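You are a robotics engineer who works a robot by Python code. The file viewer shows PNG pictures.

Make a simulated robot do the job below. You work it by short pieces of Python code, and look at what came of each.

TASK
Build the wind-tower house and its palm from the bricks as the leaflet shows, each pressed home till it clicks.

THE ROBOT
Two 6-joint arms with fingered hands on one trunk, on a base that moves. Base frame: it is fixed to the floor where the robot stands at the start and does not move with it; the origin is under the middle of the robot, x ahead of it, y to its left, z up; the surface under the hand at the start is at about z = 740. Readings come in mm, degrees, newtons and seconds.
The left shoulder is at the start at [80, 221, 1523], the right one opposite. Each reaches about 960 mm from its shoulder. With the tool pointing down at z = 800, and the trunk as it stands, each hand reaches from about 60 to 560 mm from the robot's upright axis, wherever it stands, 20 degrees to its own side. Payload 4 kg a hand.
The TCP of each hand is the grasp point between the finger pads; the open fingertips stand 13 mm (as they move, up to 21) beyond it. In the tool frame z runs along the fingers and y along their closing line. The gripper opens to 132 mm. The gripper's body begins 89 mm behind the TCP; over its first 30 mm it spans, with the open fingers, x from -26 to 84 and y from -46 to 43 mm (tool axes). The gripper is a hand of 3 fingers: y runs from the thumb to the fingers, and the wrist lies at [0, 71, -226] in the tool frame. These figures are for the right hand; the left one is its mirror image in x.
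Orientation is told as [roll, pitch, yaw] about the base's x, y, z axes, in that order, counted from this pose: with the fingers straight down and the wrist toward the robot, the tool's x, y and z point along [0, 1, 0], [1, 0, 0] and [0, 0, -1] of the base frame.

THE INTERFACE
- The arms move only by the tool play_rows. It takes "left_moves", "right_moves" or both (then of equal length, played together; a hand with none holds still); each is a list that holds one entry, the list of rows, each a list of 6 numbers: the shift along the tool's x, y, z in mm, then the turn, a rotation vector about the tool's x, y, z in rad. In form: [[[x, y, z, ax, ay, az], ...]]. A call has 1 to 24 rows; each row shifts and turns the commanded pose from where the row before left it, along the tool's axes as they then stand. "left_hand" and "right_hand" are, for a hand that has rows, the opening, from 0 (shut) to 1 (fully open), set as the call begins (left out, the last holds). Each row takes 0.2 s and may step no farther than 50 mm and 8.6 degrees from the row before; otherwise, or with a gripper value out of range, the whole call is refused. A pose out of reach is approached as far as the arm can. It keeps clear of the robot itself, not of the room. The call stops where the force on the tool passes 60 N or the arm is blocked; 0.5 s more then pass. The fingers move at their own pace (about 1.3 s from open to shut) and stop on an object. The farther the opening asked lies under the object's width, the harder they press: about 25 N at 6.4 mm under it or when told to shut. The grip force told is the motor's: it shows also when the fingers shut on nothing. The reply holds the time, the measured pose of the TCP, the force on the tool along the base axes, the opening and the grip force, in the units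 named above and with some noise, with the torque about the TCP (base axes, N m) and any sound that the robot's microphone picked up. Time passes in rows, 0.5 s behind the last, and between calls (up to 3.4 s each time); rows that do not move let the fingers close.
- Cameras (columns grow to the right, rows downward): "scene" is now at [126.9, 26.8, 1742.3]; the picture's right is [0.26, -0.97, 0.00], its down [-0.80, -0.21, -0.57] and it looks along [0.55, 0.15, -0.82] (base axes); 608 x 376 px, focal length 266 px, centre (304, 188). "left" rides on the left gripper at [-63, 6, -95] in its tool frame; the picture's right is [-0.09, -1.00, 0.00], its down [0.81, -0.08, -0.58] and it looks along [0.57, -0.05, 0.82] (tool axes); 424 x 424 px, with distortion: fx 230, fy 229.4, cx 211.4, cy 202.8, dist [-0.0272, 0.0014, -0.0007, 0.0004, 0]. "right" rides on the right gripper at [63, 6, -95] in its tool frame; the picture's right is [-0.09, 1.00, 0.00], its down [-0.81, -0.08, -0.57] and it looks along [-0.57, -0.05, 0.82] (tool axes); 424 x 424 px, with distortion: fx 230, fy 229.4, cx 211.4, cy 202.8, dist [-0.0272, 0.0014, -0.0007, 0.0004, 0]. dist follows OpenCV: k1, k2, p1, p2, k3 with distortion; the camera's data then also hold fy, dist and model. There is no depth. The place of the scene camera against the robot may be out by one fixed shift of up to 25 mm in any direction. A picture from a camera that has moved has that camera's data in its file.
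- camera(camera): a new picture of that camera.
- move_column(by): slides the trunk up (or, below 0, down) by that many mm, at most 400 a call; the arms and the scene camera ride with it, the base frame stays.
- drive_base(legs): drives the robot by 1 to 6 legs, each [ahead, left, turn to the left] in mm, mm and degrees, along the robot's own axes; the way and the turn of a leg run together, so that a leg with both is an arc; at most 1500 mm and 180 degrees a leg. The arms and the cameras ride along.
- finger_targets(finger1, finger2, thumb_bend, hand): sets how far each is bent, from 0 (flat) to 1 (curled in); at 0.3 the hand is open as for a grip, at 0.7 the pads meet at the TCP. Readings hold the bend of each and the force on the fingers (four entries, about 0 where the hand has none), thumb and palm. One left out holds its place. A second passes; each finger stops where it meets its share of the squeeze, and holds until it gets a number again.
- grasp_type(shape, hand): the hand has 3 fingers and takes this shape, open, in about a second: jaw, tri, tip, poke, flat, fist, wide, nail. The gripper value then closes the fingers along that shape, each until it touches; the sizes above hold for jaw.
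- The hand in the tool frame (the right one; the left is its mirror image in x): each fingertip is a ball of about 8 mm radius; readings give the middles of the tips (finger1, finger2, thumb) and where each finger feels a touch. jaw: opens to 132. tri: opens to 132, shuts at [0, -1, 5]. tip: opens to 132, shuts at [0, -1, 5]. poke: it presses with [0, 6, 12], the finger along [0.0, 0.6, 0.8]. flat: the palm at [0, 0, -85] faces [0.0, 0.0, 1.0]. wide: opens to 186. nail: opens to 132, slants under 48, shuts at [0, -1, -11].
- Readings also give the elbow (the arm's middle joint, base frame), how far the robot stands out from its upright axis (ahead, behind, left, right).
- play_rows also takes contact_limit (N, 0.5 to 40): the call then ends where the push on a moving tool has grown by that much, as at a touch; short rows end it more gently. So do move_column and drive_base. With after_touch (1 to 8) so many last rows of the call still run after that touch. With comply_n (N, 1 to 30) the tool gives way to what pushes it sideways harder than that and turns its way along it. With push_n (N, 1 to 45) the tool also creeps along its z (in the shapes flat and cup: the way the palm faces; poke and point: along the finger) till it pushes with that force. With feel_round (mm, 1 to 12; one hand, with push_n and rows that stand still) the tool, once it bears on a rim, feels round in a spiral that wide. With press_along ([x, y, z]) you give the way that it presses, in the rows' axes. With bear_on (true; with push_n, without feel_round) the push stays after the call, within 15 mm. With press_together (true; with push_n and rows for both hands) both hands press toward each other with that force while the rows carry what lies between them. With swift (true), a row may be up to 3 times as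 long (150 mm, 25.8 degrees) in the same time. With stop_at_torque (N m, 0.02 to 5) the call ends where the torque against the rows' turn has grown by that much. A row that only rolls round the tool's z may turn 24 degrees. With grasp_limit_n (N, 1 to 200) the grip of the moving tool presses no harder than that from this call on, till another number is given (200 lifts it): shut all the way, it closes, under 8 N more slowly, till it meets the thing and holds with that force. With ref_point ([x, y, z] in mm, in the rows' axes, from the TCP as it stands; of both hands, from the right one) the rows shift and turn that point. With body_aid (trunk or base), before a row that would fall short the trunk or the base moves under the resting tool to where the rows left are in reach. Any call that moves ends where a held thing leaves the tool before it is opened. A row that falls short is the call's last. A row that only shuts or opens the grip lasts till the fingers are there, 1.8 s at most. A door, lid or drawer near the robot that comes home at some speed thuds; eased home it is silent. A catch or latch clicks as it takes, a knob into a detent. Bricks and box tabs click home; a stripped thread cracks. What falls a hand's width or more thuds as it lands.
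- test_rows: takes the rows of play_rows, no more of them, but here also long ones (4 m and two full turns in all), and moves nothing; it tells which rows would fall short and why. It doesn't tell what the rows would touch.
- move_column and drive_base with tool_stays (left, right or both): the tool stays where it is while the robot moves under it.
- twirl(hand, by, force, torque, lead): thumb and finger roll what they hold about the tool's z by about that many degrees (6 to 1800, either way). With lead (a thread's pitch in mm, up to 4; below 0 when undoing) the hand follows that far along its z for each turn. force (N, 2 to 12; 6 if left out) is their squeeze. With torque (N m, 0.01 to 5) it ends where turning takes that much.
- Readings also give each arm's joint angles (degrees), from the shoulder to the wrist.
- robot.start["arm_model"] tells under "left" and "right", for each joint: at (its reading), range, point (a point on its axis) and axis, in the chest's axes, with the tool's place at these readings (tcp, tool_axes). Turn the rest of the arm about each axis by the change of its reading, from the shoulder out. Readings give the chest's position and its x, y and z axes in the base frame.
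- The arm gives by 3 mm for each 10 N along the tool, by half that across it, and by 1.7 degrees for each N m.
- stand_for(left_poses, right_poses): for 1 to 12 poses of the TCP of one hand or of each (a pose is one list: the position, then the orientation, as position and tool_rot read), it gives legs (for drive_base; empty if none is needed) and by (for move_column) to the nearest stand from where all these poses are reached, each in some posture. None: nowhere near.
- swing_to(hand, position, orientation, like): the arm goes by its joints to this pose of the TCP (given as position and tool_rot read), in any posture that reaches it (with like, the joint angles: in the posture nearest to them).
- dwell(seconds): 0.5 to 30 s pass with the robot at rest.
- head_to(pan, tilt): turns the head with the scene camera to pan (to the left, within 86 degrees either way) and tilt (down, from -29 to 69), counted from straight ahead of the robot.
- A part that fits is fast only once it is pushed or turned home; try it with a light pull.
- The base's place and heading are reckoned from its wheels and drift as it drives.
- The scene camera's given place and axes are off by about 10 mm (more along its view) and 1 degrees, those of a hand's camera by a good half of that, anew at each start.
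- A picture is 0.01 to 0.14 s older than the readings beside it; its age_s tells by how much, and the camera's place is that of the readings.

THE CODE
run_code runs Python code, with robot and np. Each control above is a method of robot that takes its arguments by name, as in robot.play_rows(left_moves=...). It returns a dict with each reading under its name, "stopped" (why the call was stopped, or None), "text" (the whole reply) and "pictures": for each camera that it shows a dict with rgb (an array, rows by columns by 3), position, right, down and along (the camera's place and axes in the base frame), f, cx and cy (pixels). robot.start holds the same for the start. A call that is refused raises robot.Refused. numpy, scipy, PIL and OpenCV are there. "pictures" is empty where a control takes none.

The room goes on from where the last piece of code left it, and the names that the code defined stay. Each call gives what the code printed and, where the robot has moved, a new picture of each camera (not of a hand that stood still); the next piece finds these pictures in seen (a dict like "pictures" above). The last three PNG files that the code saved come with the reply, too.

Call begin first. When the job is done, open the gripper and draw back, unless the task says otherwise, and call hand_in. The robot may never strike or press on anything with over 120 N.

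Request:
begin()

```text
The code runs in /workdir/runs/start0.
time_s: 0.0
left_position: [413.9, 655.7, 941.4]
left_tool_rot: [-0.1, -0.1, -0.1]
left_wrist_force: [0.9, -0.4, 0.2]
left_ft_torque: [0.04, 0.04, 0.0]
left_grip_width: 131.6
left_gripper_force: 0.0
left_shape: jaw
left_bend: [0.3, 0.3, 0.3]
left_finger forces: [0.1, 0.0, 0.1, 0.1, 0.1, 0.0]
left_fingertips: [[-12.1, 73.8, 5.0], [12.4, 74.2, 5.0], [0.0, -74.6, 4.4]]
left_joint angles: [47.2, 36.9, 0.0, 46.5, -30.1, -110.1, -50.9]
left_elbow: [253.4, 406.2, 1245.6]
right_position: [628.7, -197.3, 940.3]
right_tool_rot: [-0.1, 0.2, 0.0]
right_wrist_force: [-0.6, 0.6, 0.6]
right_ft_torque: [-0.01, -0.03, 0.01]
right_grip_width: 132.0
right_gripper_force: 0.0
right_shape: jaw
right_bend: [0.3, 0.3, 0.3]
right_finger forces: [0.0, 0.1, 0.1, 0.0, 0.0, 0.0]
right_fingertips: [[12.5, 74.4, 5.5], [-12.1, 74.3, 5.1], [-0.6, -74.7, 3.9]]
right_joint angles: [-2.1, 45.6, 0.0, 30.4, 1.5, -115.9, 2.2]
right_elbow: [372.9, -210.9, 1286.7]
trunk travel left (down, up): [-776.0, 64.0]
robot x, y, heading: [-0.5, 1.3, 0.0]
stands out: [756.0, 290.0, 711.0, 293.0]
chest position: [5.1, 1.2, 1523.5]
chest axes: [[1.0, 0.0, -0.0032], [0.0, 1.0, -0.0013], [0.0032, 0.0013, 1.0]]
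head pan, tilt: [15.1, 55.3]
at 0 s; pictures: scene, right, left
```

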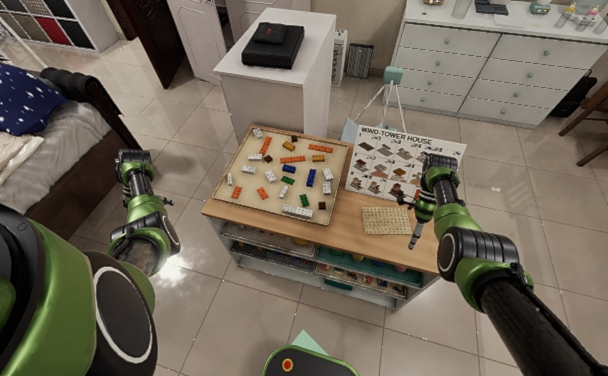

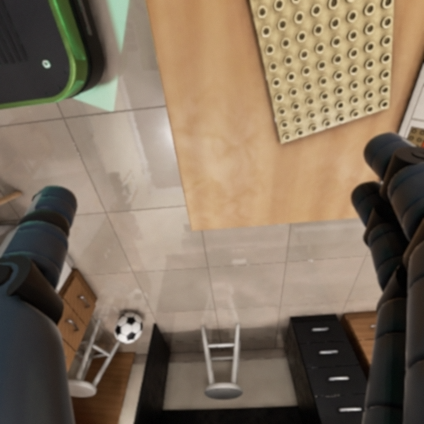

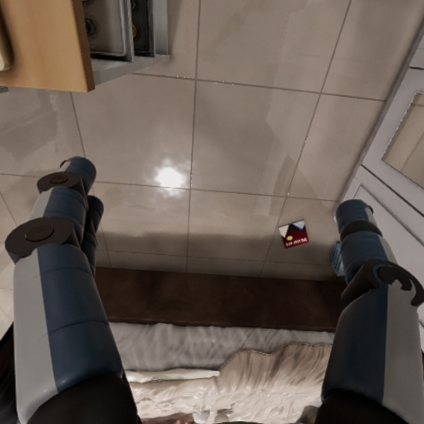

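```python
import numpy as np, cv2, time, json
from PIL import Image
print(robot.start.keys())
print(robot.start['arm_model'])
p=robot.start['pictures']
for k,v in p.items():
    print(k,{a:(b if a!='rgb' else b.shape) for a,b in v.items()})
im=Image.fromarray(p['scene']['rgb']).crop((190,100,490,280)).resize((1500,900),Image.LANCZOS); im.save('a.png')
print([m for m in dir(robot) if not m.startswith('_')])
```

```text
dict_keys(['stopped', 'text', 'time_s', 'left_position', 'left_tool_rot', 'left_wrist_force', 'left_ft_torque', 'left_grip_width', 'left_gripper_force', 'left_shape', 'left_bend', 'left_finger forces', 'left_fingertips', 'left_joint angles', 'left_elbow', 'right_position', 'right_tool_rot', 'right_wrist_force', 'right_ft_torque', 'right_grip_width', 'right_gripper_force', 'right_shape', 'right_bend', 'right_finger forces', 'right_fingertips', 'right_joint angles', 'right_elbow', 'trunk travel left (down, up)', 'robot x, y, heading', 'stands out', 'chest position', 'chest axes', 'head pan, tilt', 'pictures', 'arm_model'])
{'left': {'at': [47.25, 36.89, 0.0, 46.45, -30.07, -110.08, -50.94], 'range': [[-107.0, 107.0], [-66.0, 124.0], [0.0, 0.0], [2.0, 147.0], [-164.0, 164.0], [-115.0, 115.0], [-172.0, 172.0]], 'point': [[74.8, 218.8, 104.3], [75.2, 218.9, 0.7], [121.3, 268.6, -89.1], [249.5, 406.8, -275.7], [320.4, 483.5, -325.7], [477.3, 653.2, -352.0], [432.6, 653.2, -405.8]], 'axis': [[-0.0032, -0.0013, 1.0], [0.7343, -0.6788, 0.0015], [0.0, 0.0, 0.0], [0.7343, -0.6788, 0.0015], [-0.6746, -0.7295, 0.1128], [0.5976, -0.6294, -0.4966], [0.6386, -0.0009, 0.7696]], 'slides': [False, False, False, False, False, False, False], 'tcp': [407.8, 653.5, -578.0], 'tool_axes': [[-0.0002, 1.0, 0.0013], [1.0, 0.0001, 0.0055], [0.0055, 0.0013, -1.0]]}, 'right': {'at': [-2.08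, 45.63, 0.0, 30.36, 1.5, -115.86, 2.25], 'range': [[-107.0, 107.0], [-66.0, 124.0], [0.0, 0.0], [2.0, 147.0], [-164.0, 164.0], [-115.0, 115.0], [-172.0, 172.0]], 'point': [[74.8, -222.9, 103.7], [75.2, -222.8, 0.1], [155.8, -219.7, -78.3], [370.3, -211.8, -234.0], [467.4, -208.1, -297.0], [693.1, -199.9, -352.6], [648.4, -199.8, -406.5]], 'axis': [[0.0032, 0.0013, -1.0], [0.0364, -0.9993, -0.0012], [0.0, 0.0, 0.0], [0.0364, -0.9993, -0.0012], [0.9704, 0.0356, -0.2389], [0.0301, -0.9992, -0.0265], [-0.6389, 0.0011, -0.7693]], 'slides': [False, False, False, False, False, False, False], 'tcp': [623.6, -199.5, -578.6], 'tool_axes': [[0.0, 1.0, 0.0014], [1.0, 0.0, 0.005], [0.005, 0.0014, -1.0]]}}
scene {'position': array([ 126.9,   26.8, 1742.3]), 'right': array([ 2.605e-01, -9.655e-01,  4.000e-04]), 'down': array([-0.7957, -0.2149, -0.5663]), 'along': array([ 0.5468,  0.1472, -0.8242]), 'f': 266.1, 'cx': 304.0, 'cy': 188.0, 'age_s': 0.047, 'rgb': (376, 608, 3)}
right {'position': array([ 634.8, -131.3, 1035.5]), 'right': array([ 9.956e-01, -9.330e-02,  2.000e-04]), 'down': array([-0.0763, -0.8127,  0.5776]), 'along': array([-0.0538, -0.5751, -0.8163]), 'f': 230.0, 'cx': 211.4, 'cy': 202.8, 'fy': 229.4, 'dist': array([-0.0272,  0.0014, -0.0007,  0.0004,  0.    ]), 'model': 'radial', 'age_s': 0.025, 'rgb': (424, 424, 3)}
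left {'position': array([ 419.7,  592.7, 1035.7]), 'right': array([-9.958e-01, -9.130e-02,  2.000e-04]), 'down': array([-0.0747,  0.816 ,  0.5732]), 'along': array([-0.0526,  0.5707, -0.8194]), 'f': 230.0, 'cx': 211.4, 'cy': 202.8, 'fy': 229.4, 'dist': array([-0.0272,  0.0014, -0.0007,  0.0004,  0.    ]), 'model': 'radial', 'age_s': 0.019, 'rgb': (424, 424, 3)}
['Refused', 'start']
at 0 s; pictures: a.png
```

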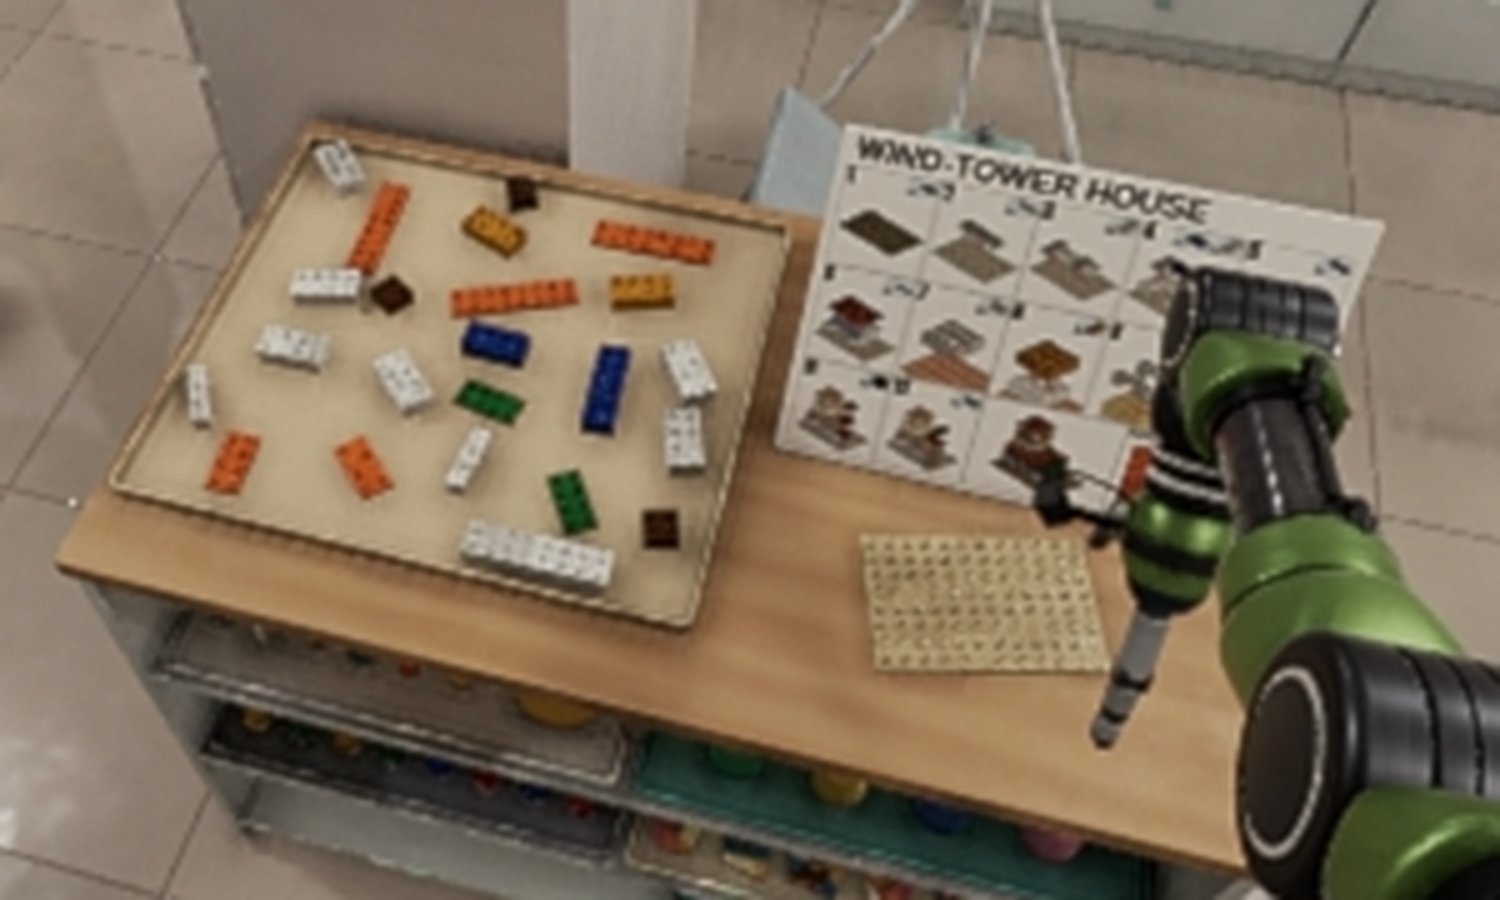

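```python
from scipy.spatial.transform import Rotation as Rot
R0=np.array([[0,1,0],[1,0,0],[0,0,-1.]]).T
def rpy2R(r): return Rot.from_euler('xyz',r,degrees=True).as_matrix()@R0
def R2rpy(R): return Rot.from_matrix(R@R0.T).as_euler('xyz',degrees=True)
def camK(c):
    return np.array([[c['f'],0,c['cx']],[0,c.get('fy',c['f']),c['cy']],[0,0,1.]]), np.array(c.get('dist',np.zeros(5)),float)
def camR(c): 
    M=np.array([c['right'],c['down'],c['along']]).T
    U,S,Vt=np.linalg.svd(M); return U@Vt
def rays(c,uv):
    K,d=camK(c); uv=np.array(uv,float).reshape(-1,1,2)
    n=cv2.undistortPoints(uv,K,d).reshape(-1,2)
    return (camR(c)@np.c_[n,np.ones(len(n))].T).T
def bp(c,uv,z):
    r=rays(c,uv); o=np.array(c['position']); t=(z-o[2])/r[:,2]
    return o+r*t[:,None]
def proj(c,P):
    K,d=camK(c); P=np.array(P,float).reshape(-1,3)
    Q=(P-np.array(c['position']))@camR(c)
    return cv2.projectPoints(Q,np.zeros(3),np.zeros(3),K,d)[0].reshape(-1,2)
sc=p['scene']
def z2(u,v): return (190+u/5-.5,100+v/5-.5)
for n,uv in dict(t1=(58,565),t2=(310,125),t3=(1230,865),tr1=(110,490),tr2=(695,628),tr3=(790,228),tr4=(310,135),b1=(862,537),b2=(1082,540),b3=(1108,668),b4=(875,670),l1=(778,447),l2=(1130,525)).items():
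    print(n,bp(sc,[z2(*uv)],740).round())
print(bp(p['right'],[(282,143),(390,108),(190,229),(355,219)],740).round())
for uv in [(847,125),(1384,222)]:
    for z in (800,850,900,950): print(uv,z,bp(sc,[z2(*uv)],z).round())
```

```text
t1 [[553. 599. 740.]]
t2 [[1124.  593.  740.]]
t3 [[ 549. -371.  740.]]
tr1 [[635. 591. 740.]]
tr2 [[637.  58. 740.]]
tr3 [[1108.   60.  740.]]
tr4 [[1109.  587.  740.]]
b1 [[761. -64. 740.]]
b2 [[ 808. -249.  740.]]
b3 [[ 690. -276.  740.]]
b4 [[638. -92. 740.]]
l1 [[836.  24. 740.]]
l2 [[ 835. -289.  740.]]
[[ 718. -251.  740.]
 [ 849. -217.  740.]
 [ 574. -391.  740.]
 [ 852. -395.  740.]]
(847, 125) 800 [[1208.   26.  800.]]
(847, 125) 850 [[1151.   26.  850.]]
(847, 125) 900 [[1093.   26.  900.]]
(847, 125) 950 [[1036.   26.  950.]]
(1384, 222) 800 [[1208. -497.  800.]]
(1384, 222) 850 [[1151. -469.  850.]]
(1384, 222) 900 [[1093. -442.  900.]]
(1384, 222) 950 [[1036. -414.  950.]]
at 0 s; pictures: none, as the robot has not moved
```

```python
from scipy.optimize import least_squares
AM=robot.start['arm_model']
JI=[0,1,3,4,5,6]
def fk(hand,q,full=False):
    m=AM[hand]; T=np.eye(4); pts=[]
    for i in range(7):
        a=np.array(m['axis'][i]); pt=np.array(m['point'][i])
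        pts.append(T[:3,:3]@pt+T[:3,3])
        if np.linalg.norm(a)<.5: continue
        a=a/np.linalg.norm(a)
        R=Rot.from_rotvec(a*np.radians(q[i]-m['at'][i])).as_matrix()
        M=np.eye(4); M[:3,:3]=R; M[:3,3]=pt-R@pt
        T=T@M
    P=T[:3,:3]@np.array(m['tcp'])+T[:3,3]; R=T[:3,:3]@np.array(m['tool_axes']).T
    return (P,R,pts) if full else (P,R)
def ik_all(hand,P,R,chest,heading=0):
    # analytic-ish multi start; P,R in the base frame
    Rc=Rot.from_euler('z',heading,degrees=True).as_matrix()
    Pc=Rc.T@(np.array(P)-np.array(chest)); Rr=Rc.T@R
    m=AM[hand]; rg=np.array(m['range'])[JI]
    def f(x):
        q=np.zeros(7); q[JI]=x
        p_,r_=fk(hand,q)
        return np.r_[(p_-Pc)/300,Rot.from_matrix(r_@Rr.T).as_rotvec()]
    sols=[]
    for s in ([0,40,60,0,-60,90],[0,40,60,0,-60,-90],[0,40,60,90,60,0],[0,40,60,-90,60,0],[0,40,60,0,-90,0]):
        r=least_squares(f,np.array(s,float),max_nfev=40)
        if r.cost<1e-6:
            x=(r.x+180)%360-180
            for y in (x, np.r_[x[:3],(x[3]+360)%360-180,-x[4],(x[5]+360)%360-180]):
                if not any(np.abs(y-t).max()<1 for t in sols): sols.append(y)
            break
    return [(s.round(),round(float(np.min(np.r_[s-rg[:,0],rg[:,1]-s])))) for s in sols]
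t=time.time()
for ch in ([130,0,1523],[130,0,1350],[130,0,1200]):
  print(ch)
  for yaw in range(-180,180,30):
    print(yaw,ik_all('right',[725,-170,780],rpy2R([0,0,yaw]),ch))
print(time.time()-t)
print(bp(sc,[(310,348),(275,352),(350,365)],250), bp(sc,[(310,348)],150))
```

```text
[130, 0, 1523]
-180 [(array([  -7.,   18.,   47.,  -10.,  -26., -166.]), 6), (array([ -7.,  18.,  47., 170.,  26.,  14.]), -6)]
-150 [(array([ -2.,  20.,  45.,  33., -33., 129.]), 43), (array([  -2.,   20.,   45., -147.,   33.,  -51.]), 17)]
-120 [(array([  1.,  27.,  33.,  48., -50.,  90.]), 31), (array([   1.,   27.,   33., -132.,   50.,  -90.]), 31)]
-90 []
-60 []
-30 []
0 []
30 []
60 []
90 []
120 [(array([-13.,  33.,  23., -49., -54., -77.]), 21), (array([-13.,  33.,  23., 131.,  54., 103.]), 21)]
150 [(array([ -11.,   22.,   42.,  -42.,  -39., -112.]), 40), (array([-11.,  22.,  42., 138.,  39.,  68.]), 26)]
[130, 0, 1350]
-180 [(array([  -7.,   11.,   88.,   -5.,  -59., -172.]), 0), (array([ -7.,  11.,  88., 175.,  59.,   8.]), -11)]
-150 [(array([ -2.,  12.,  87.,  20., -64., 149.]), 23), (array([  -2.,   12.,   87., -160.,   64.,  -31.]), 4)]
-120 [(array([  1.,  16.,  81.,  35., -78., 117.]), 37), (array([   1.,   16.,   81., -145.,   78.,  -63.]), 19)]
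-90 [(array([  2.,  22.,  72.,  40., -95.,  91.]), 20), (array([   2.,   22.,   72., -140.,   95.,  -89.]), 20)]
-60 [(array([   1.,   28.,   62.,   36., -110.,   66.]), 5), (array([   1.,   28.,   62., -144.,  110., -114.]), 5)]
-30 [(array([  -2.,   34.,   53.,   23., -121.,   38.]), -6), (array([  -2.,   34.,   53., -157.,  121., -142.]), -6)]
0 [(array([  -5.,   37.,   48.,    4., -125.,    6.]), -10), (array([  -5.,   37.,   48., -176.,  125., -174.]), -12)]
30 [(array([  -9.,   35.,   50.,  -16., -123.,  -26.]), -8), (array([ -9.,  35.,  50., 164., 123., 154.]), -8)]
60 [(array([ -12.,   31.,   58.,  -32., -115.,  -55.]), 0), (array([-12.,  31.,  58., 148., 115., 125.]), 0)]
90 [(array([ -13.,   24.,   68.,  -40., -101.,  -82.]), 14), (array([-13.,  24.,  68., 140., 101.,  98.]), 14)]
120 [(array([ -13.,   18.,   78.,  -38.,  -84., -107.]), 31), (array([-13.,  18.,  78., 142.,  84.,  73.]), 22)]
150 [(array([ -11.,   13.,   85.,  -27.,  -68., -136.]), 36), (array([-11.,  13.,  85., 153.,  68.,  44.]), 11)]
[130, 0, 1200]
-180 [(array([  -7.,   17.,  106.,   -4.,  -83., -174.]), -2), (array([ -7.,  17., 106., 176.,  83.,   6.]), -12)]
-150 [(array([ -2.,  17., 105.,  17., -86., 157.]), 15), (array([  -2.,   17.,  105., -163.,   86.,  -23.]), 1)]
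-120 [(array([  1.,  21.,  99.,  34., -97., 131.]), 18), (array([   1.,   21.,   99., -146.,   97.,  -49.]), 18)]
-90 [(array([   2.,   26.,   91.,   44., -112.,  107.]), 3), (array([   2.,   26.,   91., -136.,  112.,  -73.]), 3)]
-60 [(array([   1.,   31.,   83.,   44., -128.,   83.]), -13), (array([   1.,   31.,   83., -136.,  128.,  -97.]), -13)]
-30 [(array([  -2.,   35.,   76.,   33., -142.,   53.]), -27), (array([  -2.,   35.,   76., -147.,  142., -127.]), -27)]
0 [(array([  -5.,   37.,   72.,    6., -150.,    9.]), -35), (array([  -5.,   37.,   72., -174.,  150., -171.]), -35)]
30 [(array([  -9.,   36.,   74.,  -25., -146.,  -38.]), -31), (array([ -9.,  36.,  74., 155., 146., 142.]), -31)]
60 [(array([ -12.,   33.,   80.,  -42., -134.,  -72.]), -19), (array([-12.,  33.,  80., 138., 134., 108.]), -19)]
90 [(array([ -13.,   28.,   88.,  -45., -118.,  -98.]), -3), (array([-13.,  28.,  88., 135., 118.,  82.]), -3)]
120 [(array([ -13.,   23.,   97.,  -39., -103., -121.]), 12), (array([-13.,  23.,  97., 141., 103.,  59.]), 12)]
150 [(array([ -11.,   19.,  103.,  -25.,  -90., -146.]), 25), (array([-11.,  19., 103., 155.,  90.,  34.]), 9)]
5.201371431350708
[[ 222.0461496    21.94441541  250.        ]
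 [ 162.55971804  179.39130323  250.        ]
 [ 204.67241803 -175.33079478  250.        ]] [[228.42195538  21.6190395  150.        ]]
at 0 s; pictures: none, as the robot has not moved
```

```python
S=dict(robot.start)
def upd(r):
    global S
    S.update({k:v for k,v in r.items() if k!='pictures'})
    return r
def pose(h): return np.array(S[h+'_position'],float), rpy2R(S[h+'_tool_rot'])
def mkrows(P0,Ra,P1,Rb,step=30,astep=6,nmin=1):
    rv=Rot.from_matrix(Ra.T@Rb).as_rotvec()
    n=int(max(nmin,np.ceil(np.linalg.norm(P1-P0)/step),np.ceil(np.degrees(np.linalg.norm(rv))/astep)))
    rows=[]; R=Ra.copy(); d=(P1-P0)/n; dR=Rot.from_rotvec(rv/n).as_matrix()
    for i in range(n):
        rows.append([float(x) for x in np.r_[R.T@d,rv/n]]); R=R@dR
    return rows
def play(h,rows,grip=None,**kw):
    a={h+'_moves':[rows]}
    if grip is not None: a[h+'_hand']=float(grip)
    return upd(robot.play_rows(**a,**kw))
def test(h,P,R):
    P0,Ra=pose(h); rows=mkrows(P0,Ra,np.array(P,float),R,step=50,astep=8.5)
    if len(rows)>24: rows=mkrows(P0,Ra,np.array(P,float),R,step=1e9,astep=1e9,nmin=24)
    return robot.test_rows(**{h+'_moves':[rows]})['text']
def st(h):
    print(h,'P',S[h+'_position'],'rot',S[h+'_tool_rot'],'F',S[h+'_wrist_force'],'w',S[h+'_grip_width'],'gf',S[h+'_gripper_force'],'q',np.round(S[h+'_joint angles']).astype(int).tolist(),'stop',S['stopped'])
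def goto(h,P=None,R=None,step=30,astep=6,grip=None,**kw):
    P0,Ra=pose(h)
    P=P0 if P is None else np.array(P,float)
    R=Ra if R is None else (rpy2R(R) if np.ndim(R)==1 else R)
    rows=mkrows(P0,Ra,P,R,step,astep)
    for i in range(0,len(rows),24):
        r=play(h,rows[i:i+24],grip=grip,**kw)
        if r['stopped']: print('STOPPED',r['stopped']); break
    return r
print(test('right',[560,-197,960],rpy2R([0,0,100])))
r=robot.camera(camera='right'); print(r.keys(), r['text'])
```

```text
right hand would fall short: row 1, 2, 3, 4, 5, 6, 7, 8 (row 1: joint 5 at its end (1 is at the shoulder); short by 6.0 mm and 6.0 degrees; another posture of the arm reaches the last pose; with body_aid the robot looks for a place from which the rows are in reach)
right fingertips at the last pose, as now bent (base frame): [[534.0, -127.0, 956.0], [558.0, -123.0, 957.0], [571.0, -272.0, 957.0]]
dict_keys(['stopped', 'text', 'taken', 'pictures']) taken
at 0 s; pictures: scene
```

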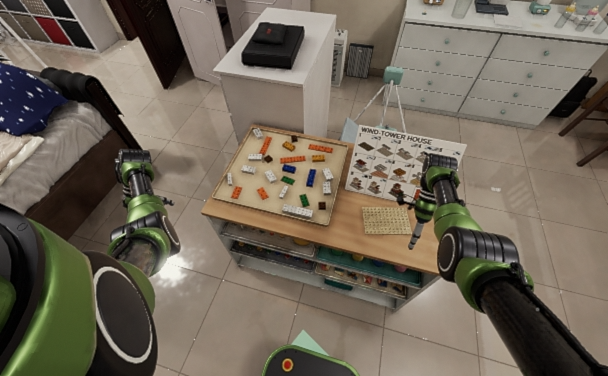

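```python
print(ik_all('right',[590,-250,980],rpy2R([0,0,110]),S['chest position']))
r=upd(robot.swing_to(hand='right',position=[590,-250,980],orientation=[0,0,110],like=[-15,30,0,70,-40,-100,-90]))
print(r['text'])
```

```text
[(array([  -4.,   17.,   85.,  -38.,  -89., -109.]), 26), (array([ -4.,  17.,  85., 142.,  89.,  71.]), 22)]
time_s: 2.9
left_position: [414.2, 655.4, 941.7]
left_tool_rot: [-0.1, 0.0, -0.1]
left_wrist_force: [-1.0, 0.1, 0.2]
left_ft_torque: [-0.03, 0.05, -0.01]
left_grip_width: 131.6
left_gripper_force: 0.0
left_shape: jaw
left_bend: [0.3, 0.3, 0.3]
left_finger forces: [0.1, 0.0, 0.0, 0.0, 0.1, 0.0]
left_fingertips: [[-12.1, 73.8, 5.0], [12.4, 74.2, 5.0], [0.0, -74.6, 4.4]]
left_joint angles: [47.2, 37.1, 0.0, 46.2, -30.1, -110.1, -50.9]
left_elbow: [256.9, 409.0, 1249.9]
right_position: [591.4, -248.9, 979.2]
right_tool_rot: [0.2, 0.2, 110.1]
right_wrist_force: [0.3, -0.1, 0.3]
right_ft_torque: [0.0, 0.02, 0.02]
right_grip_width: 132.0
right_gripper_force: 0.0
right_shape: jaw
right_bend: [0.3, 0.3, 0.3]
right_finger forces: [0.1, 0.1, 0.1, 0.0, 0.1, 0.1]
right_fingertips: [[12.5, 74.4, 5.5], [-12.1, 74.3, 5.1], [-0.6, -74.7, 3.9]]
right_joint angles: [-4.4, 16.5, 0.0, 85.2, -38.3, -89.0, -109.4]
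right_elbow: [222.5, -209.9, 1176.1]
trunk travel left (down, up): [-776.0, 64.0]
robot x, y, heading: [-0.5, 1.3, 0.0]
stands out: [630.0, 290.0, 711.0, 333.0]
chest position: [4.5, 1.5, 1523.4]
chest axes: [[1.0, 0.0, -0.0028], [0.0, 1.0, -0.0012], [0.0028, 0.0012, 1.0]]
head pan, tilt: [15.1, 55.3]
at 3 s; pictures: scene, right
```

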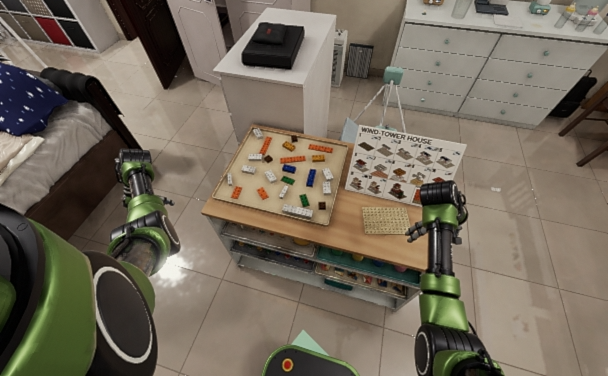

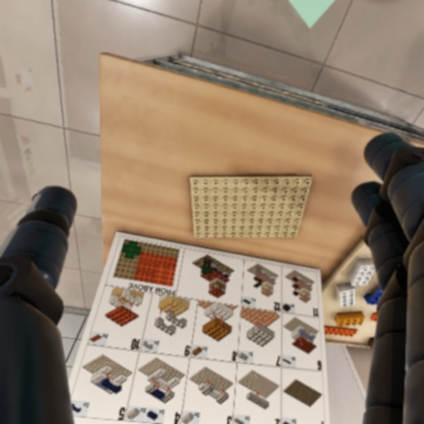

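```python
r=upd(robot.drive_base(legs=[[200,0,0]],contact_limit=15))
print(r['stopped'],S['robot x, y, heading'],S['chest position']); st('right'); st('left')
def cam(h):
    r=robot.camera(camera=h); return r['pictures'][h]
def save(img,name,s=3,rot=False,crop=None):
    a=img
    if rot: a=a[::-1,::-1]
    im=Image.fromarray(np.ascontiguousarray(a))
    if crop: im=im.crop(crop)
    im.resize((int(im.width*s),int(im.height*s)),Image.BICUBIC).save(name)
c1=cam('right'); save(c1['rgb'],'a.png',3,True)
```

```text
None [201.4, 1.4, -0.4] [206.3, 3.4, 1523.5]
right P [792.7, -251.4, 979.8] rot [0.1, 0.0, 109.7] F [-0.1, 0.0, 0.0] w 132.0 gf 0.0 q [-4, 16, 0, 85, -38, -89, -110] stop None
left P [619.5, 654.3, 942.3] rot [-0.2, 0.1, -0.4] F [0.9, 0.4, -0.5] w 131.6 gf 0.1 q [47, 37, 0, 46, -30, -110, -51] stop None
at 7 s; pictures: scene, right, left, a.png
```

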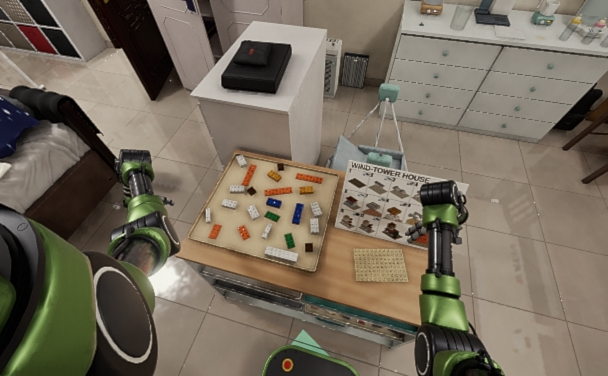

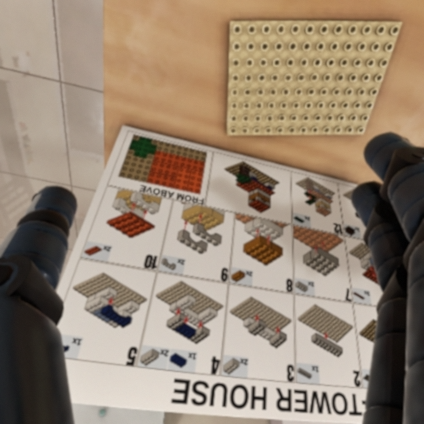

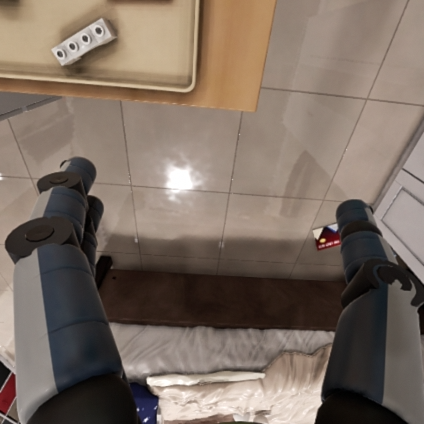

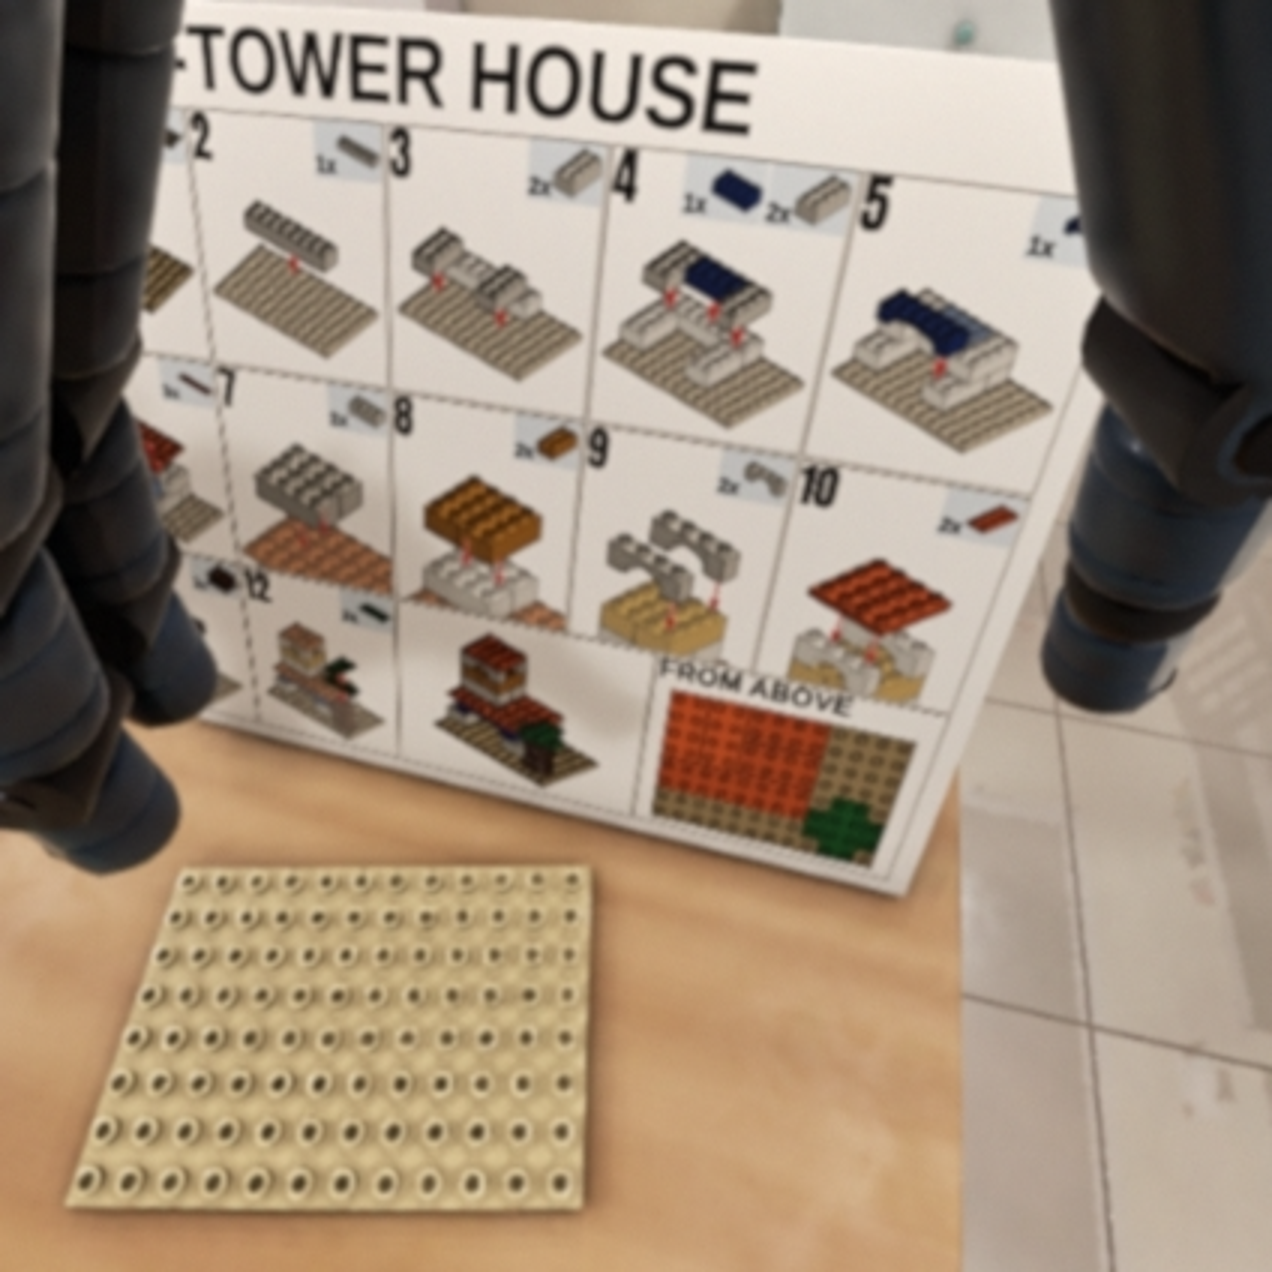

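```python
def tri(obs):
    A=np.zeros((3,3)); b=np.zeros(3)
    for c,uv in obs:
        d=rays(c,[uv])[0]; d/=np.linalg.norm(d); M=np.eye(3)-np.outer(d,d); A+=M; b+=M@np.array(c['position'])
    X=np.linalg.solve(A,b)
    return X.round(1),[np.round(proj(c,X)[0]-uv,1).tolist() for c,uv in obs]
def ur(u,v,s=3): return (423.5-u/s,423.5-v/s)
print(bp(c1,[ur(903,895),ur(200,725)],740))
print(bp(c1,[ur(182,868),ur(592,867),ur(583,1210),ur(66,1205)],744))
for z in (850,900,920,950): print(z,bp(c1,[ur(180,5),ur(1050,65)],z).round(), bp(sc,[z2(847,125),z2(1384,222)],z).round())
```

```text
[[ 857.876448   -366.45024866  740.        ]
 [ 854.95647032   19.4001763   740.        ]]
[[ 780.4987811   -23.80188439  744.        ]
 [ 832.49946619 -217.86727966  744.        ]
 [ 704.03738022 -252.56871995  744.        ]
 [ 652.67464554  -59.71801354  744.        ]]
850 [[1791.  651.  850.]
 [1789. -468.  850.]] [[1151.   26.  850.]
 [1151. -469.  850.]]
900 [[1555.  447.  900.]
 [1554. -423.  900.]] [[1093.   26.  900.]
 [1093. -442.  900.]]
920 [[1461.  366.  920.]
 [1460. -405.  920.]] [[1070.   26.  920.]
 [1070. -431.  920.]]
950 [[1320.  244.  950.]
 [1319. -378.  950.]] [[1036.   26.  950.]
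 [1036. -414.  950.]]
at 7 s; pictures: none, as the robot has not moved
```

```python
LB=np.array([856.,0,740]); LU=np.array([89,0,290.]); LU/=np.linalg.norm(LU); LN=np.array([LU[2],0,-LU[0]])
CAMT={'right':np.array([63,6,-95.]),'left':np.array([-63,6,-95.])}
def leafpose(y,s,d,tilt=38):
    R=Rot.from_euler('y',-tilt,degrees=True).as_matrix()@rpy2R([0,0,95])
    C=LB+LU*s+np.array([0,y,0])-LN*d
    return C-R@CAMT['right'],R
for y,s,d in [(-170,150,210),(-50,220,150),(-300,220,150),(-300,60,150),(-50,60,150)]:
    P,R=leafpose(y,s,d); print(P.round(),ik_all('right',P,R,S['chest position']))
goto('right',[740,-250,980])
r=upd(robot.grasp_type(shape='wide',hand='right'))
P,R=leafpose(-170,150,210); print(test('right',P,R))
```

```text
[ 808. -170.  909.] [(array([-17.,   4.,  81., -55., -69., -50.]), 46), (array([-17.,   4.,  81., 125.,  69., 130.]), 39)]
[886. -50. 958.] [(array([-27.,  23.,  64., -55., -79., -45.]), 36), (array([-27.,  23.,  64., 125.,  79., 135.]), 36)]
[ 886. -300.  958.] [(array([  1.,  12.,  78., -47., -58., -68.]), 57), (array([  1.,  12.,  78., 133.,  58., 112.]), 31)]
[ 839. -300.  805.] [(array([  2.,  14.,  49., 113.,  43., 142.]), 30), (array([  2.,  14.,  49., -67., -43., -38.]), 47)]
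[839. -50. 805.] []
every row is in reach
right fingertips at the last pose, as now bent (base frame): [[785.0, -70.0, 903.0], [803.0, -68.0, 918.0], [808.0, -270.0, 922.0]]
at 10 s; pictures: scene, right
```

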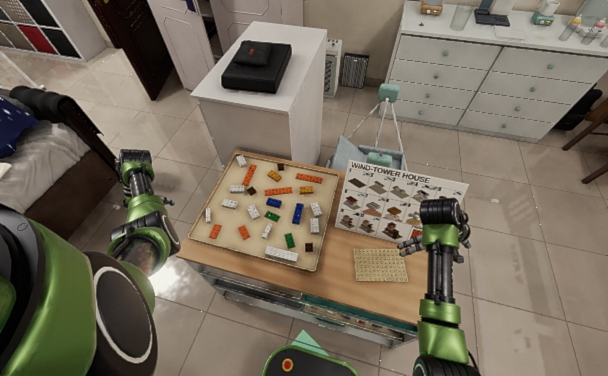

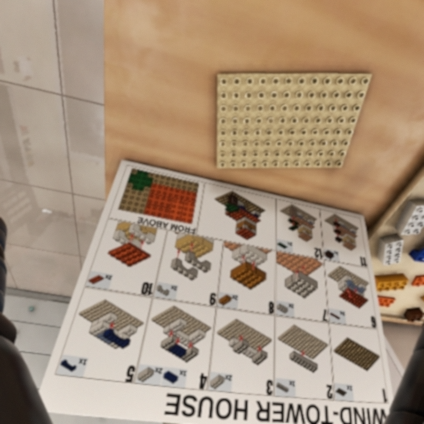

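```python
c2=seen['right']
r=goto('right',P,R); st('right')
c3=cam('right'); save(c3['rgb'],'a.png',3,True)
```

```text
right P [808.2, -169.6, 908.2] rot [-37.9, 3.3, 94.0] F [1.1, 0.5, -0.2] w 183.6 gf 0.1 q [-18, 4, 0, 81, -55, -70, -50] stop None
at 12 s; pictures: scene, right, a.png
```

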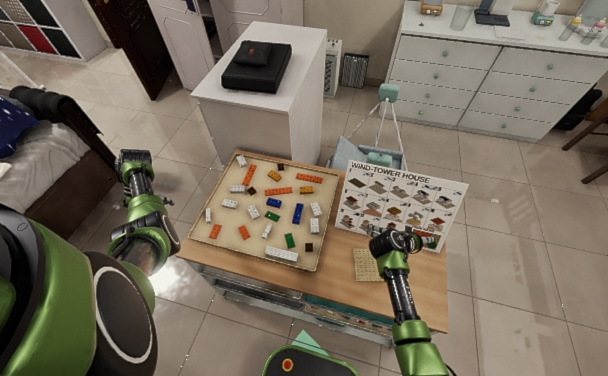

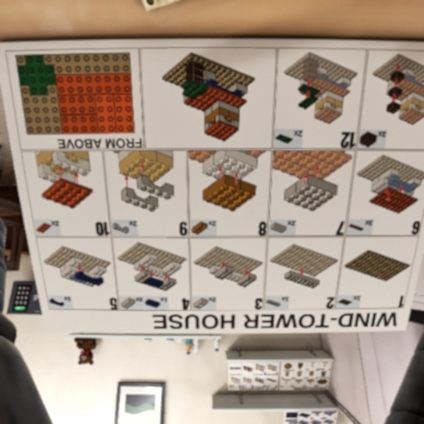

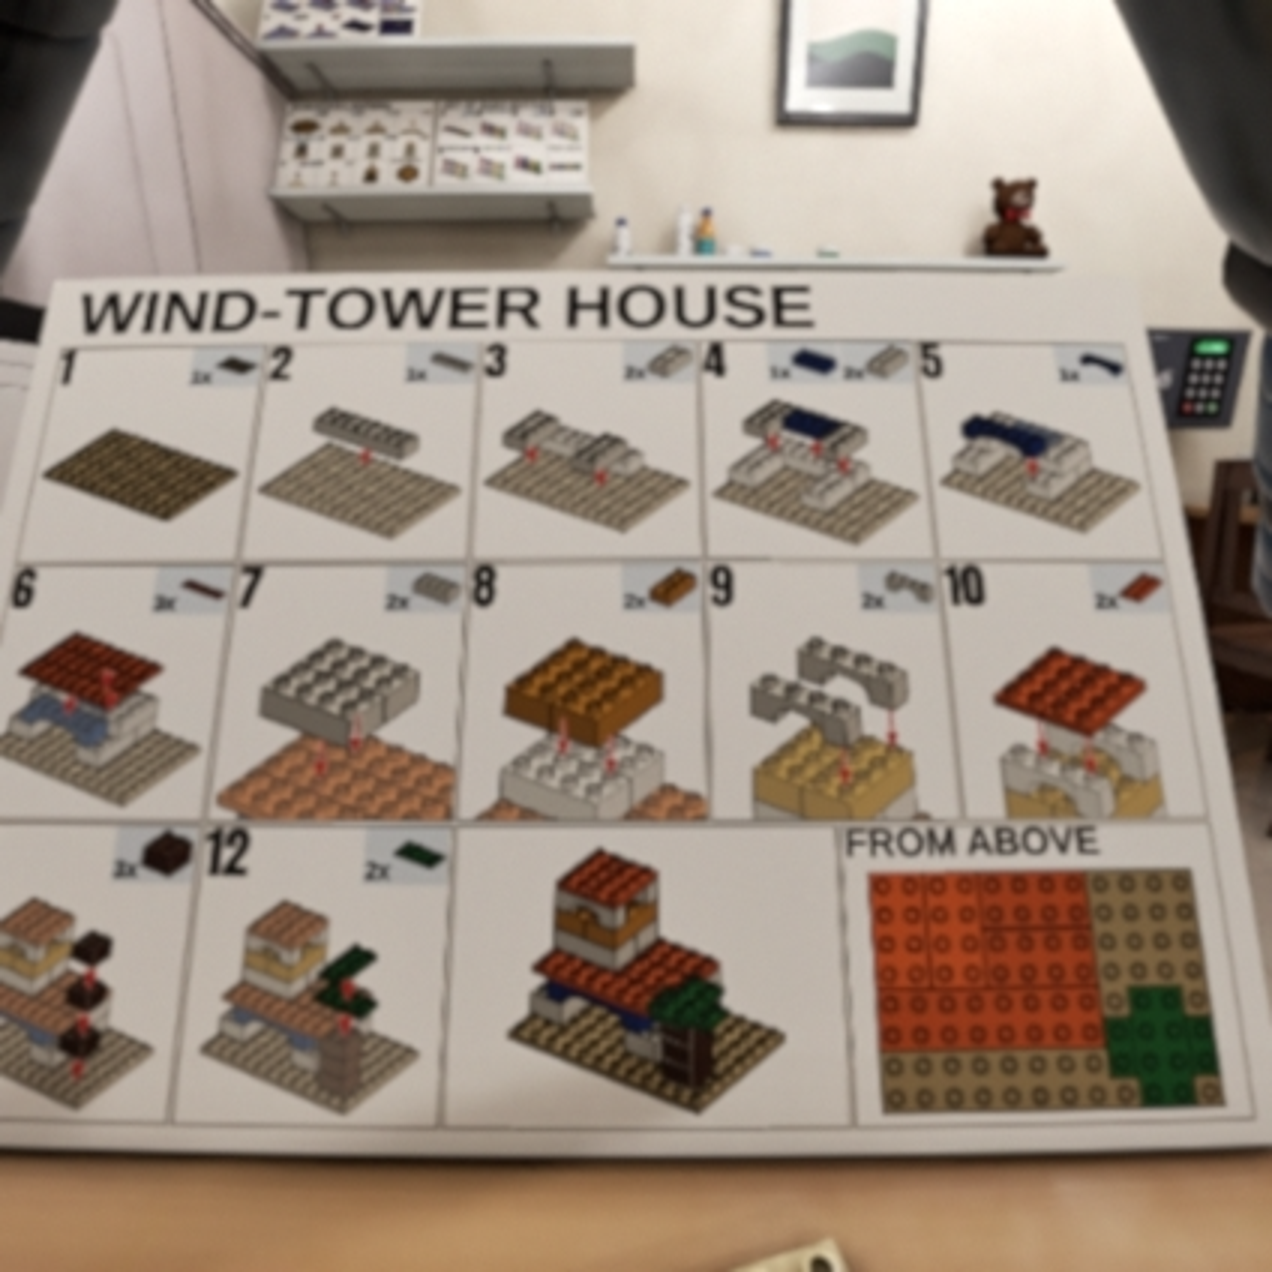

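```python
save(c2['rgb'],'a.png',3,True)
print(tri([(c1,ur(615,147)),(c3,ur(700,343))]))
print(tri([(c1,ur(385,125)),(c3,ur(477,343))]))
print(tri([(c1,ur(868,175)),(c3,ur(917,343))]))
print(tri([(c1,ur(588,420)),(c3,ur(706,560))]))
print(tri([(c1,ur(903,895)),(c3,ur(1282,1148))]))
print(tri([(c1,ur(632,815)),(c3,ur(855,1125))]))
print(tri([(c1,ur(400,757)),(c3,ur(436,1128))]))
print(S['right_fingertips'])
```

```text
(array([ 995.8, -191.6,  986.2]), [[-1.4, -1.5], [1.2, 1.1]])
(array([ 998.9, -103.8,  986.2]), [[-1.0, -0.8], [0.8, 0.7]])
(array([ 993. , -276.3,  986.5]), [[-1.4, -1.8], [1.4, 1.1]])
(array([ 951.6, -191.3,  907.3]), [[-1.6, -1.5], [1.8, 1.4]])
(array([ 856. , -367.8,  738.8]), [[-0.6, -1.7], [3.0, 2.5]])
(array([ 858.6, -232.3,  750. ]), [[-0.8, -1.7], [2.4, 2.7]])
(array([ 862.4, -103.5,  743.6]), [[-1.1, -1.2], [1.9, 2.0]])
[[11.8, 101.9, -11.2], [-11.2, 102.4, -11.8], [-0.7, -101.0, -12.9]]
at 12 s; pictures: a.png
```

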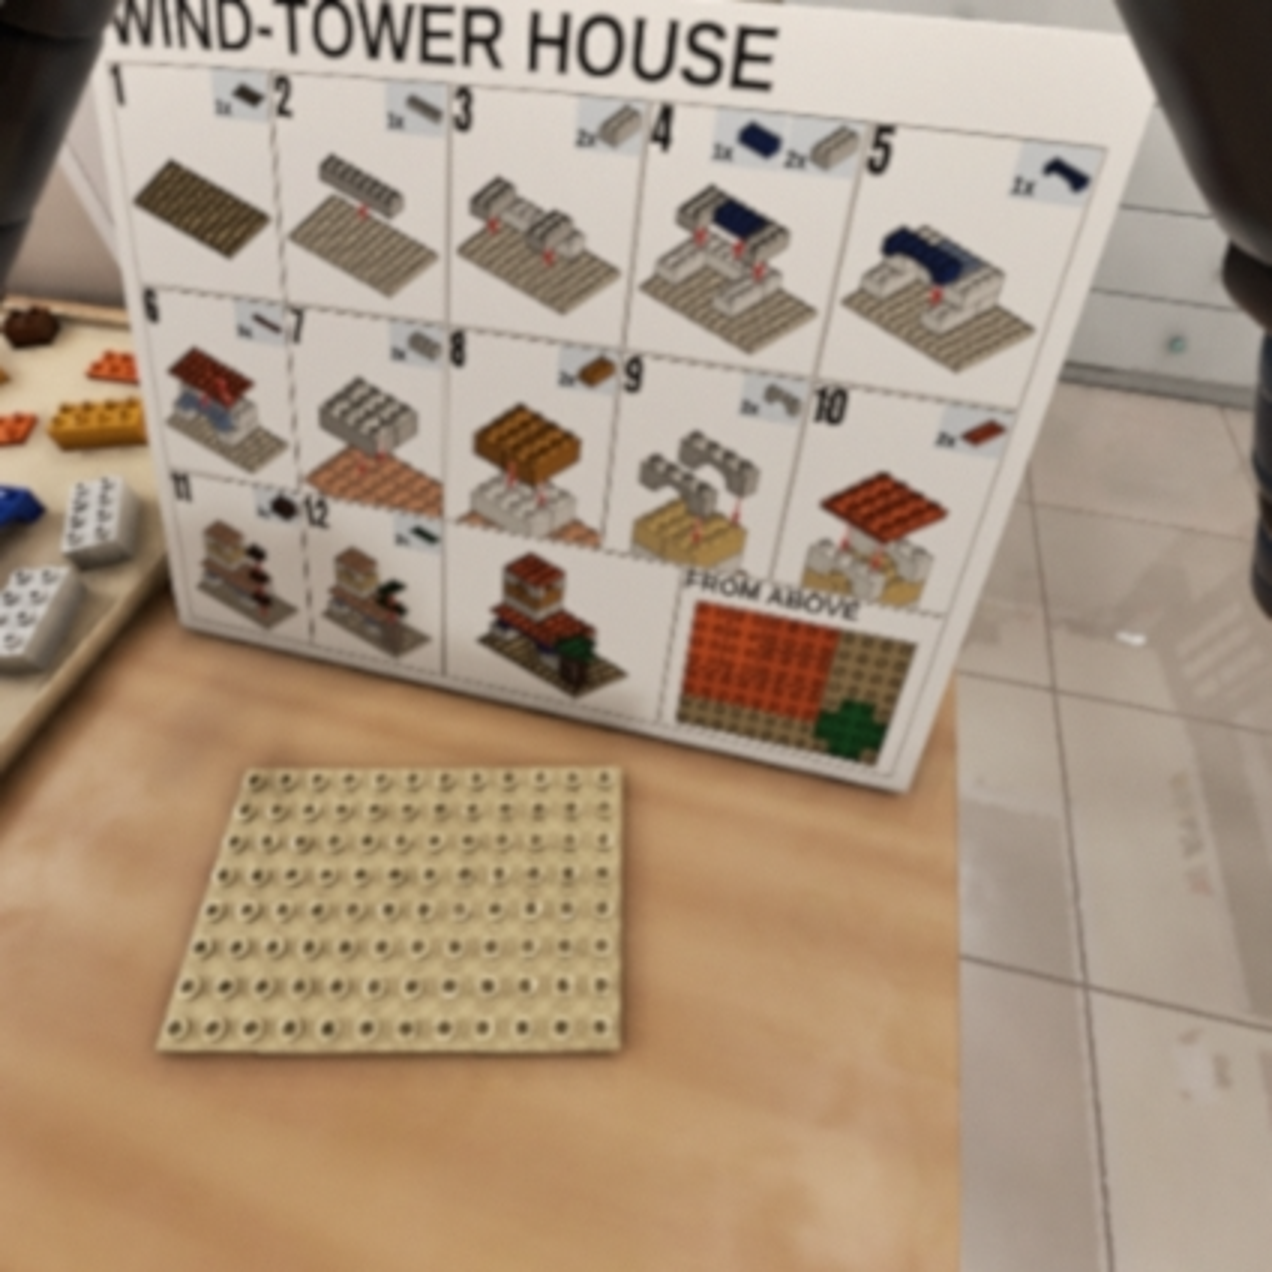

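```python
LU=np.array([0.495,0,0.869]); LU/=np.linalg.norm(LU); LN=np.array([LU[2],0,-LU[0]])
r=upd(robot.finger_targets(finger1=0,finger2=0,thumb_bend=0,hand='right'))
print(S['right_fingertips'],S['right_bend'])
for y,s,d in [(-20,239,130),(-190,239,130),(-300,239,130),(-300,147,130),(-20,147,130),(-20,65,130),(-300,65,130)]:
    P,R=leafpose(y,s,d,25); print(P.round(),ik_all('right',P,R,S['chest position']),ik_all('right',P,R,[206,3,1400]))
```

```text
[[11.4, 102.6, -12.8], [-12.3, 102.0, -12.7], [-0.7, -104.6, -14.6]] [0.01, 0.01, 0.05]
[959. -20. 953.] [] [(array([-25.,  45.,  50., -48., -89., -63.]), 26), (array([-25.,  45.,  50., 132.,  89., 117.]), 26)]
[ 959. -190.  953.] [(array([-10.,  37.,  44., -48., -69., -63.]), 42), (array([-10.,  37.,  44., 132.,  69., 117.]), 32)] [(array([-10.,  34.,  69., -44., -84., -79.]), 31), (array([-10.,  34.,  69., 136.,  84., 101.]), 28)]
[ 959. -300.  953.] [(array([  1.,  34.,  48., -46., -62., -72.]), 46), (array([  1.,  34.,  48., 134.,  62., 108.]), 30)] [(array([  1.,  33.,  71., -40., -78., -88.]), 37), (array([  1.,  33.,  71., 140.,  78.,  92.]), 24)]
[ 913. -300.  873.] [(array([  1.,  30.,  42., -51., -55., -63.]), 40), (array([  1.,  30.,  42., 129.,  55., 117.]), 35)] [(array([  1.,  24.,  73., -42., -72., -83.]), 43), (array([  1.,  24.,  73., 138.,  72.,  97.]), 26)]
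[913. -20. 873.] [] [(array([-27.,  37.,  52., -48., -86., -56.]), 29), (array([-27.,  37.,  52., 132.,  86., 124.]), 29)]
[873. -20. 801.] [] [(array([-29.,  32.,  48., -48., -82., -49.]), 33), (array([-29.,  32.,  48., 132.,  82., 131.]), 32)]
[ 873. -300.  801.] [(array([  1.,  44.,  -1., -75., -41., -27.]), -3), (array([  1.,  44.,  -1., 105.,  41., 153.]), -3)] [(array([  1.,  18.,  70., -44., -66., -76.]), 49), (array([  1.,  18.,  70., 136.,  66., 104.]), 28)]
at 13 s; pictures: scene, right
```

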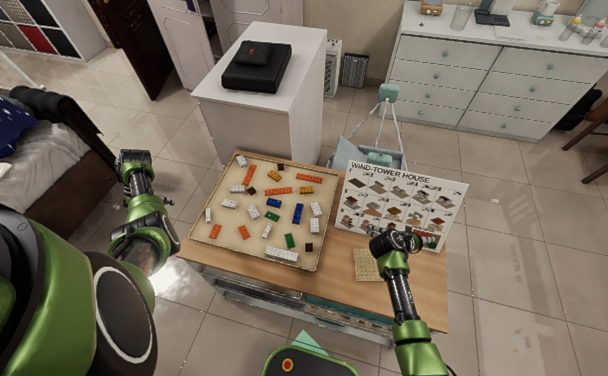

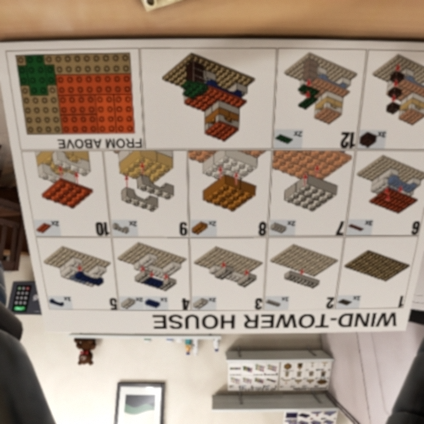

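```python
print(ik_all('left',[760,350,1020],rpy2R([0,0,-110]),S['chest position']),ik_all('left',[760,350,1020],rpy2R([0,0,-110]),[206,3,1400]))
r=upd(robot.swing_to(hand='left',position=[760,350,1020],orientation=[0,0,-110],like=[10,20,0,80,-40,-90,110]))
st('left')
r=upd(robot.move_column(by=-120,tool_stays='both')); print(r['stopped'],S['chest position']); st('left'); st('right')
cl=cam('left'); save(cl['rgb'],'a.png',3,True)
```

```text
[(array([   8.,   13.,   96.,  -35.,  -88., -123.]), 27), (array([  8.,  13.,  96., 145.,  88.,  57.]), 19)] [(array([   8.,   20.,  108.,  -36., -104., -134.]), 11), (array([  8.,  20., 108., 144., 104.,  46.]), 11)]
left P [761.2, 350.3, 1018.7] rot [0.0, 0.2, -110.1] F [-0.9, 0.4, 0.1] w 131.6 gf 0.0 q [8, 13, 0, 97, 145, 88, 56] stop None
None [206.5, 0.9, 1402.0]
left P [760.1, 351.9, 1020.2] rot [0.0, 0.2, -110.1] F [1.3, 0.2, 0.4] w 131.6 gf 0.0 q [8, 20, 0, 109, 144, 104, 45] stop None
right P [808.8, -170.1, 908.6] rot [-37.8, 3.3, 94.1] F [0.2, 0.4, 0.0] w 192.1 gf 0.1 q [-18, 3, 0, 102, -51, -82, -67] stop None
at 21 s; pictures: scene, left, a.png
```

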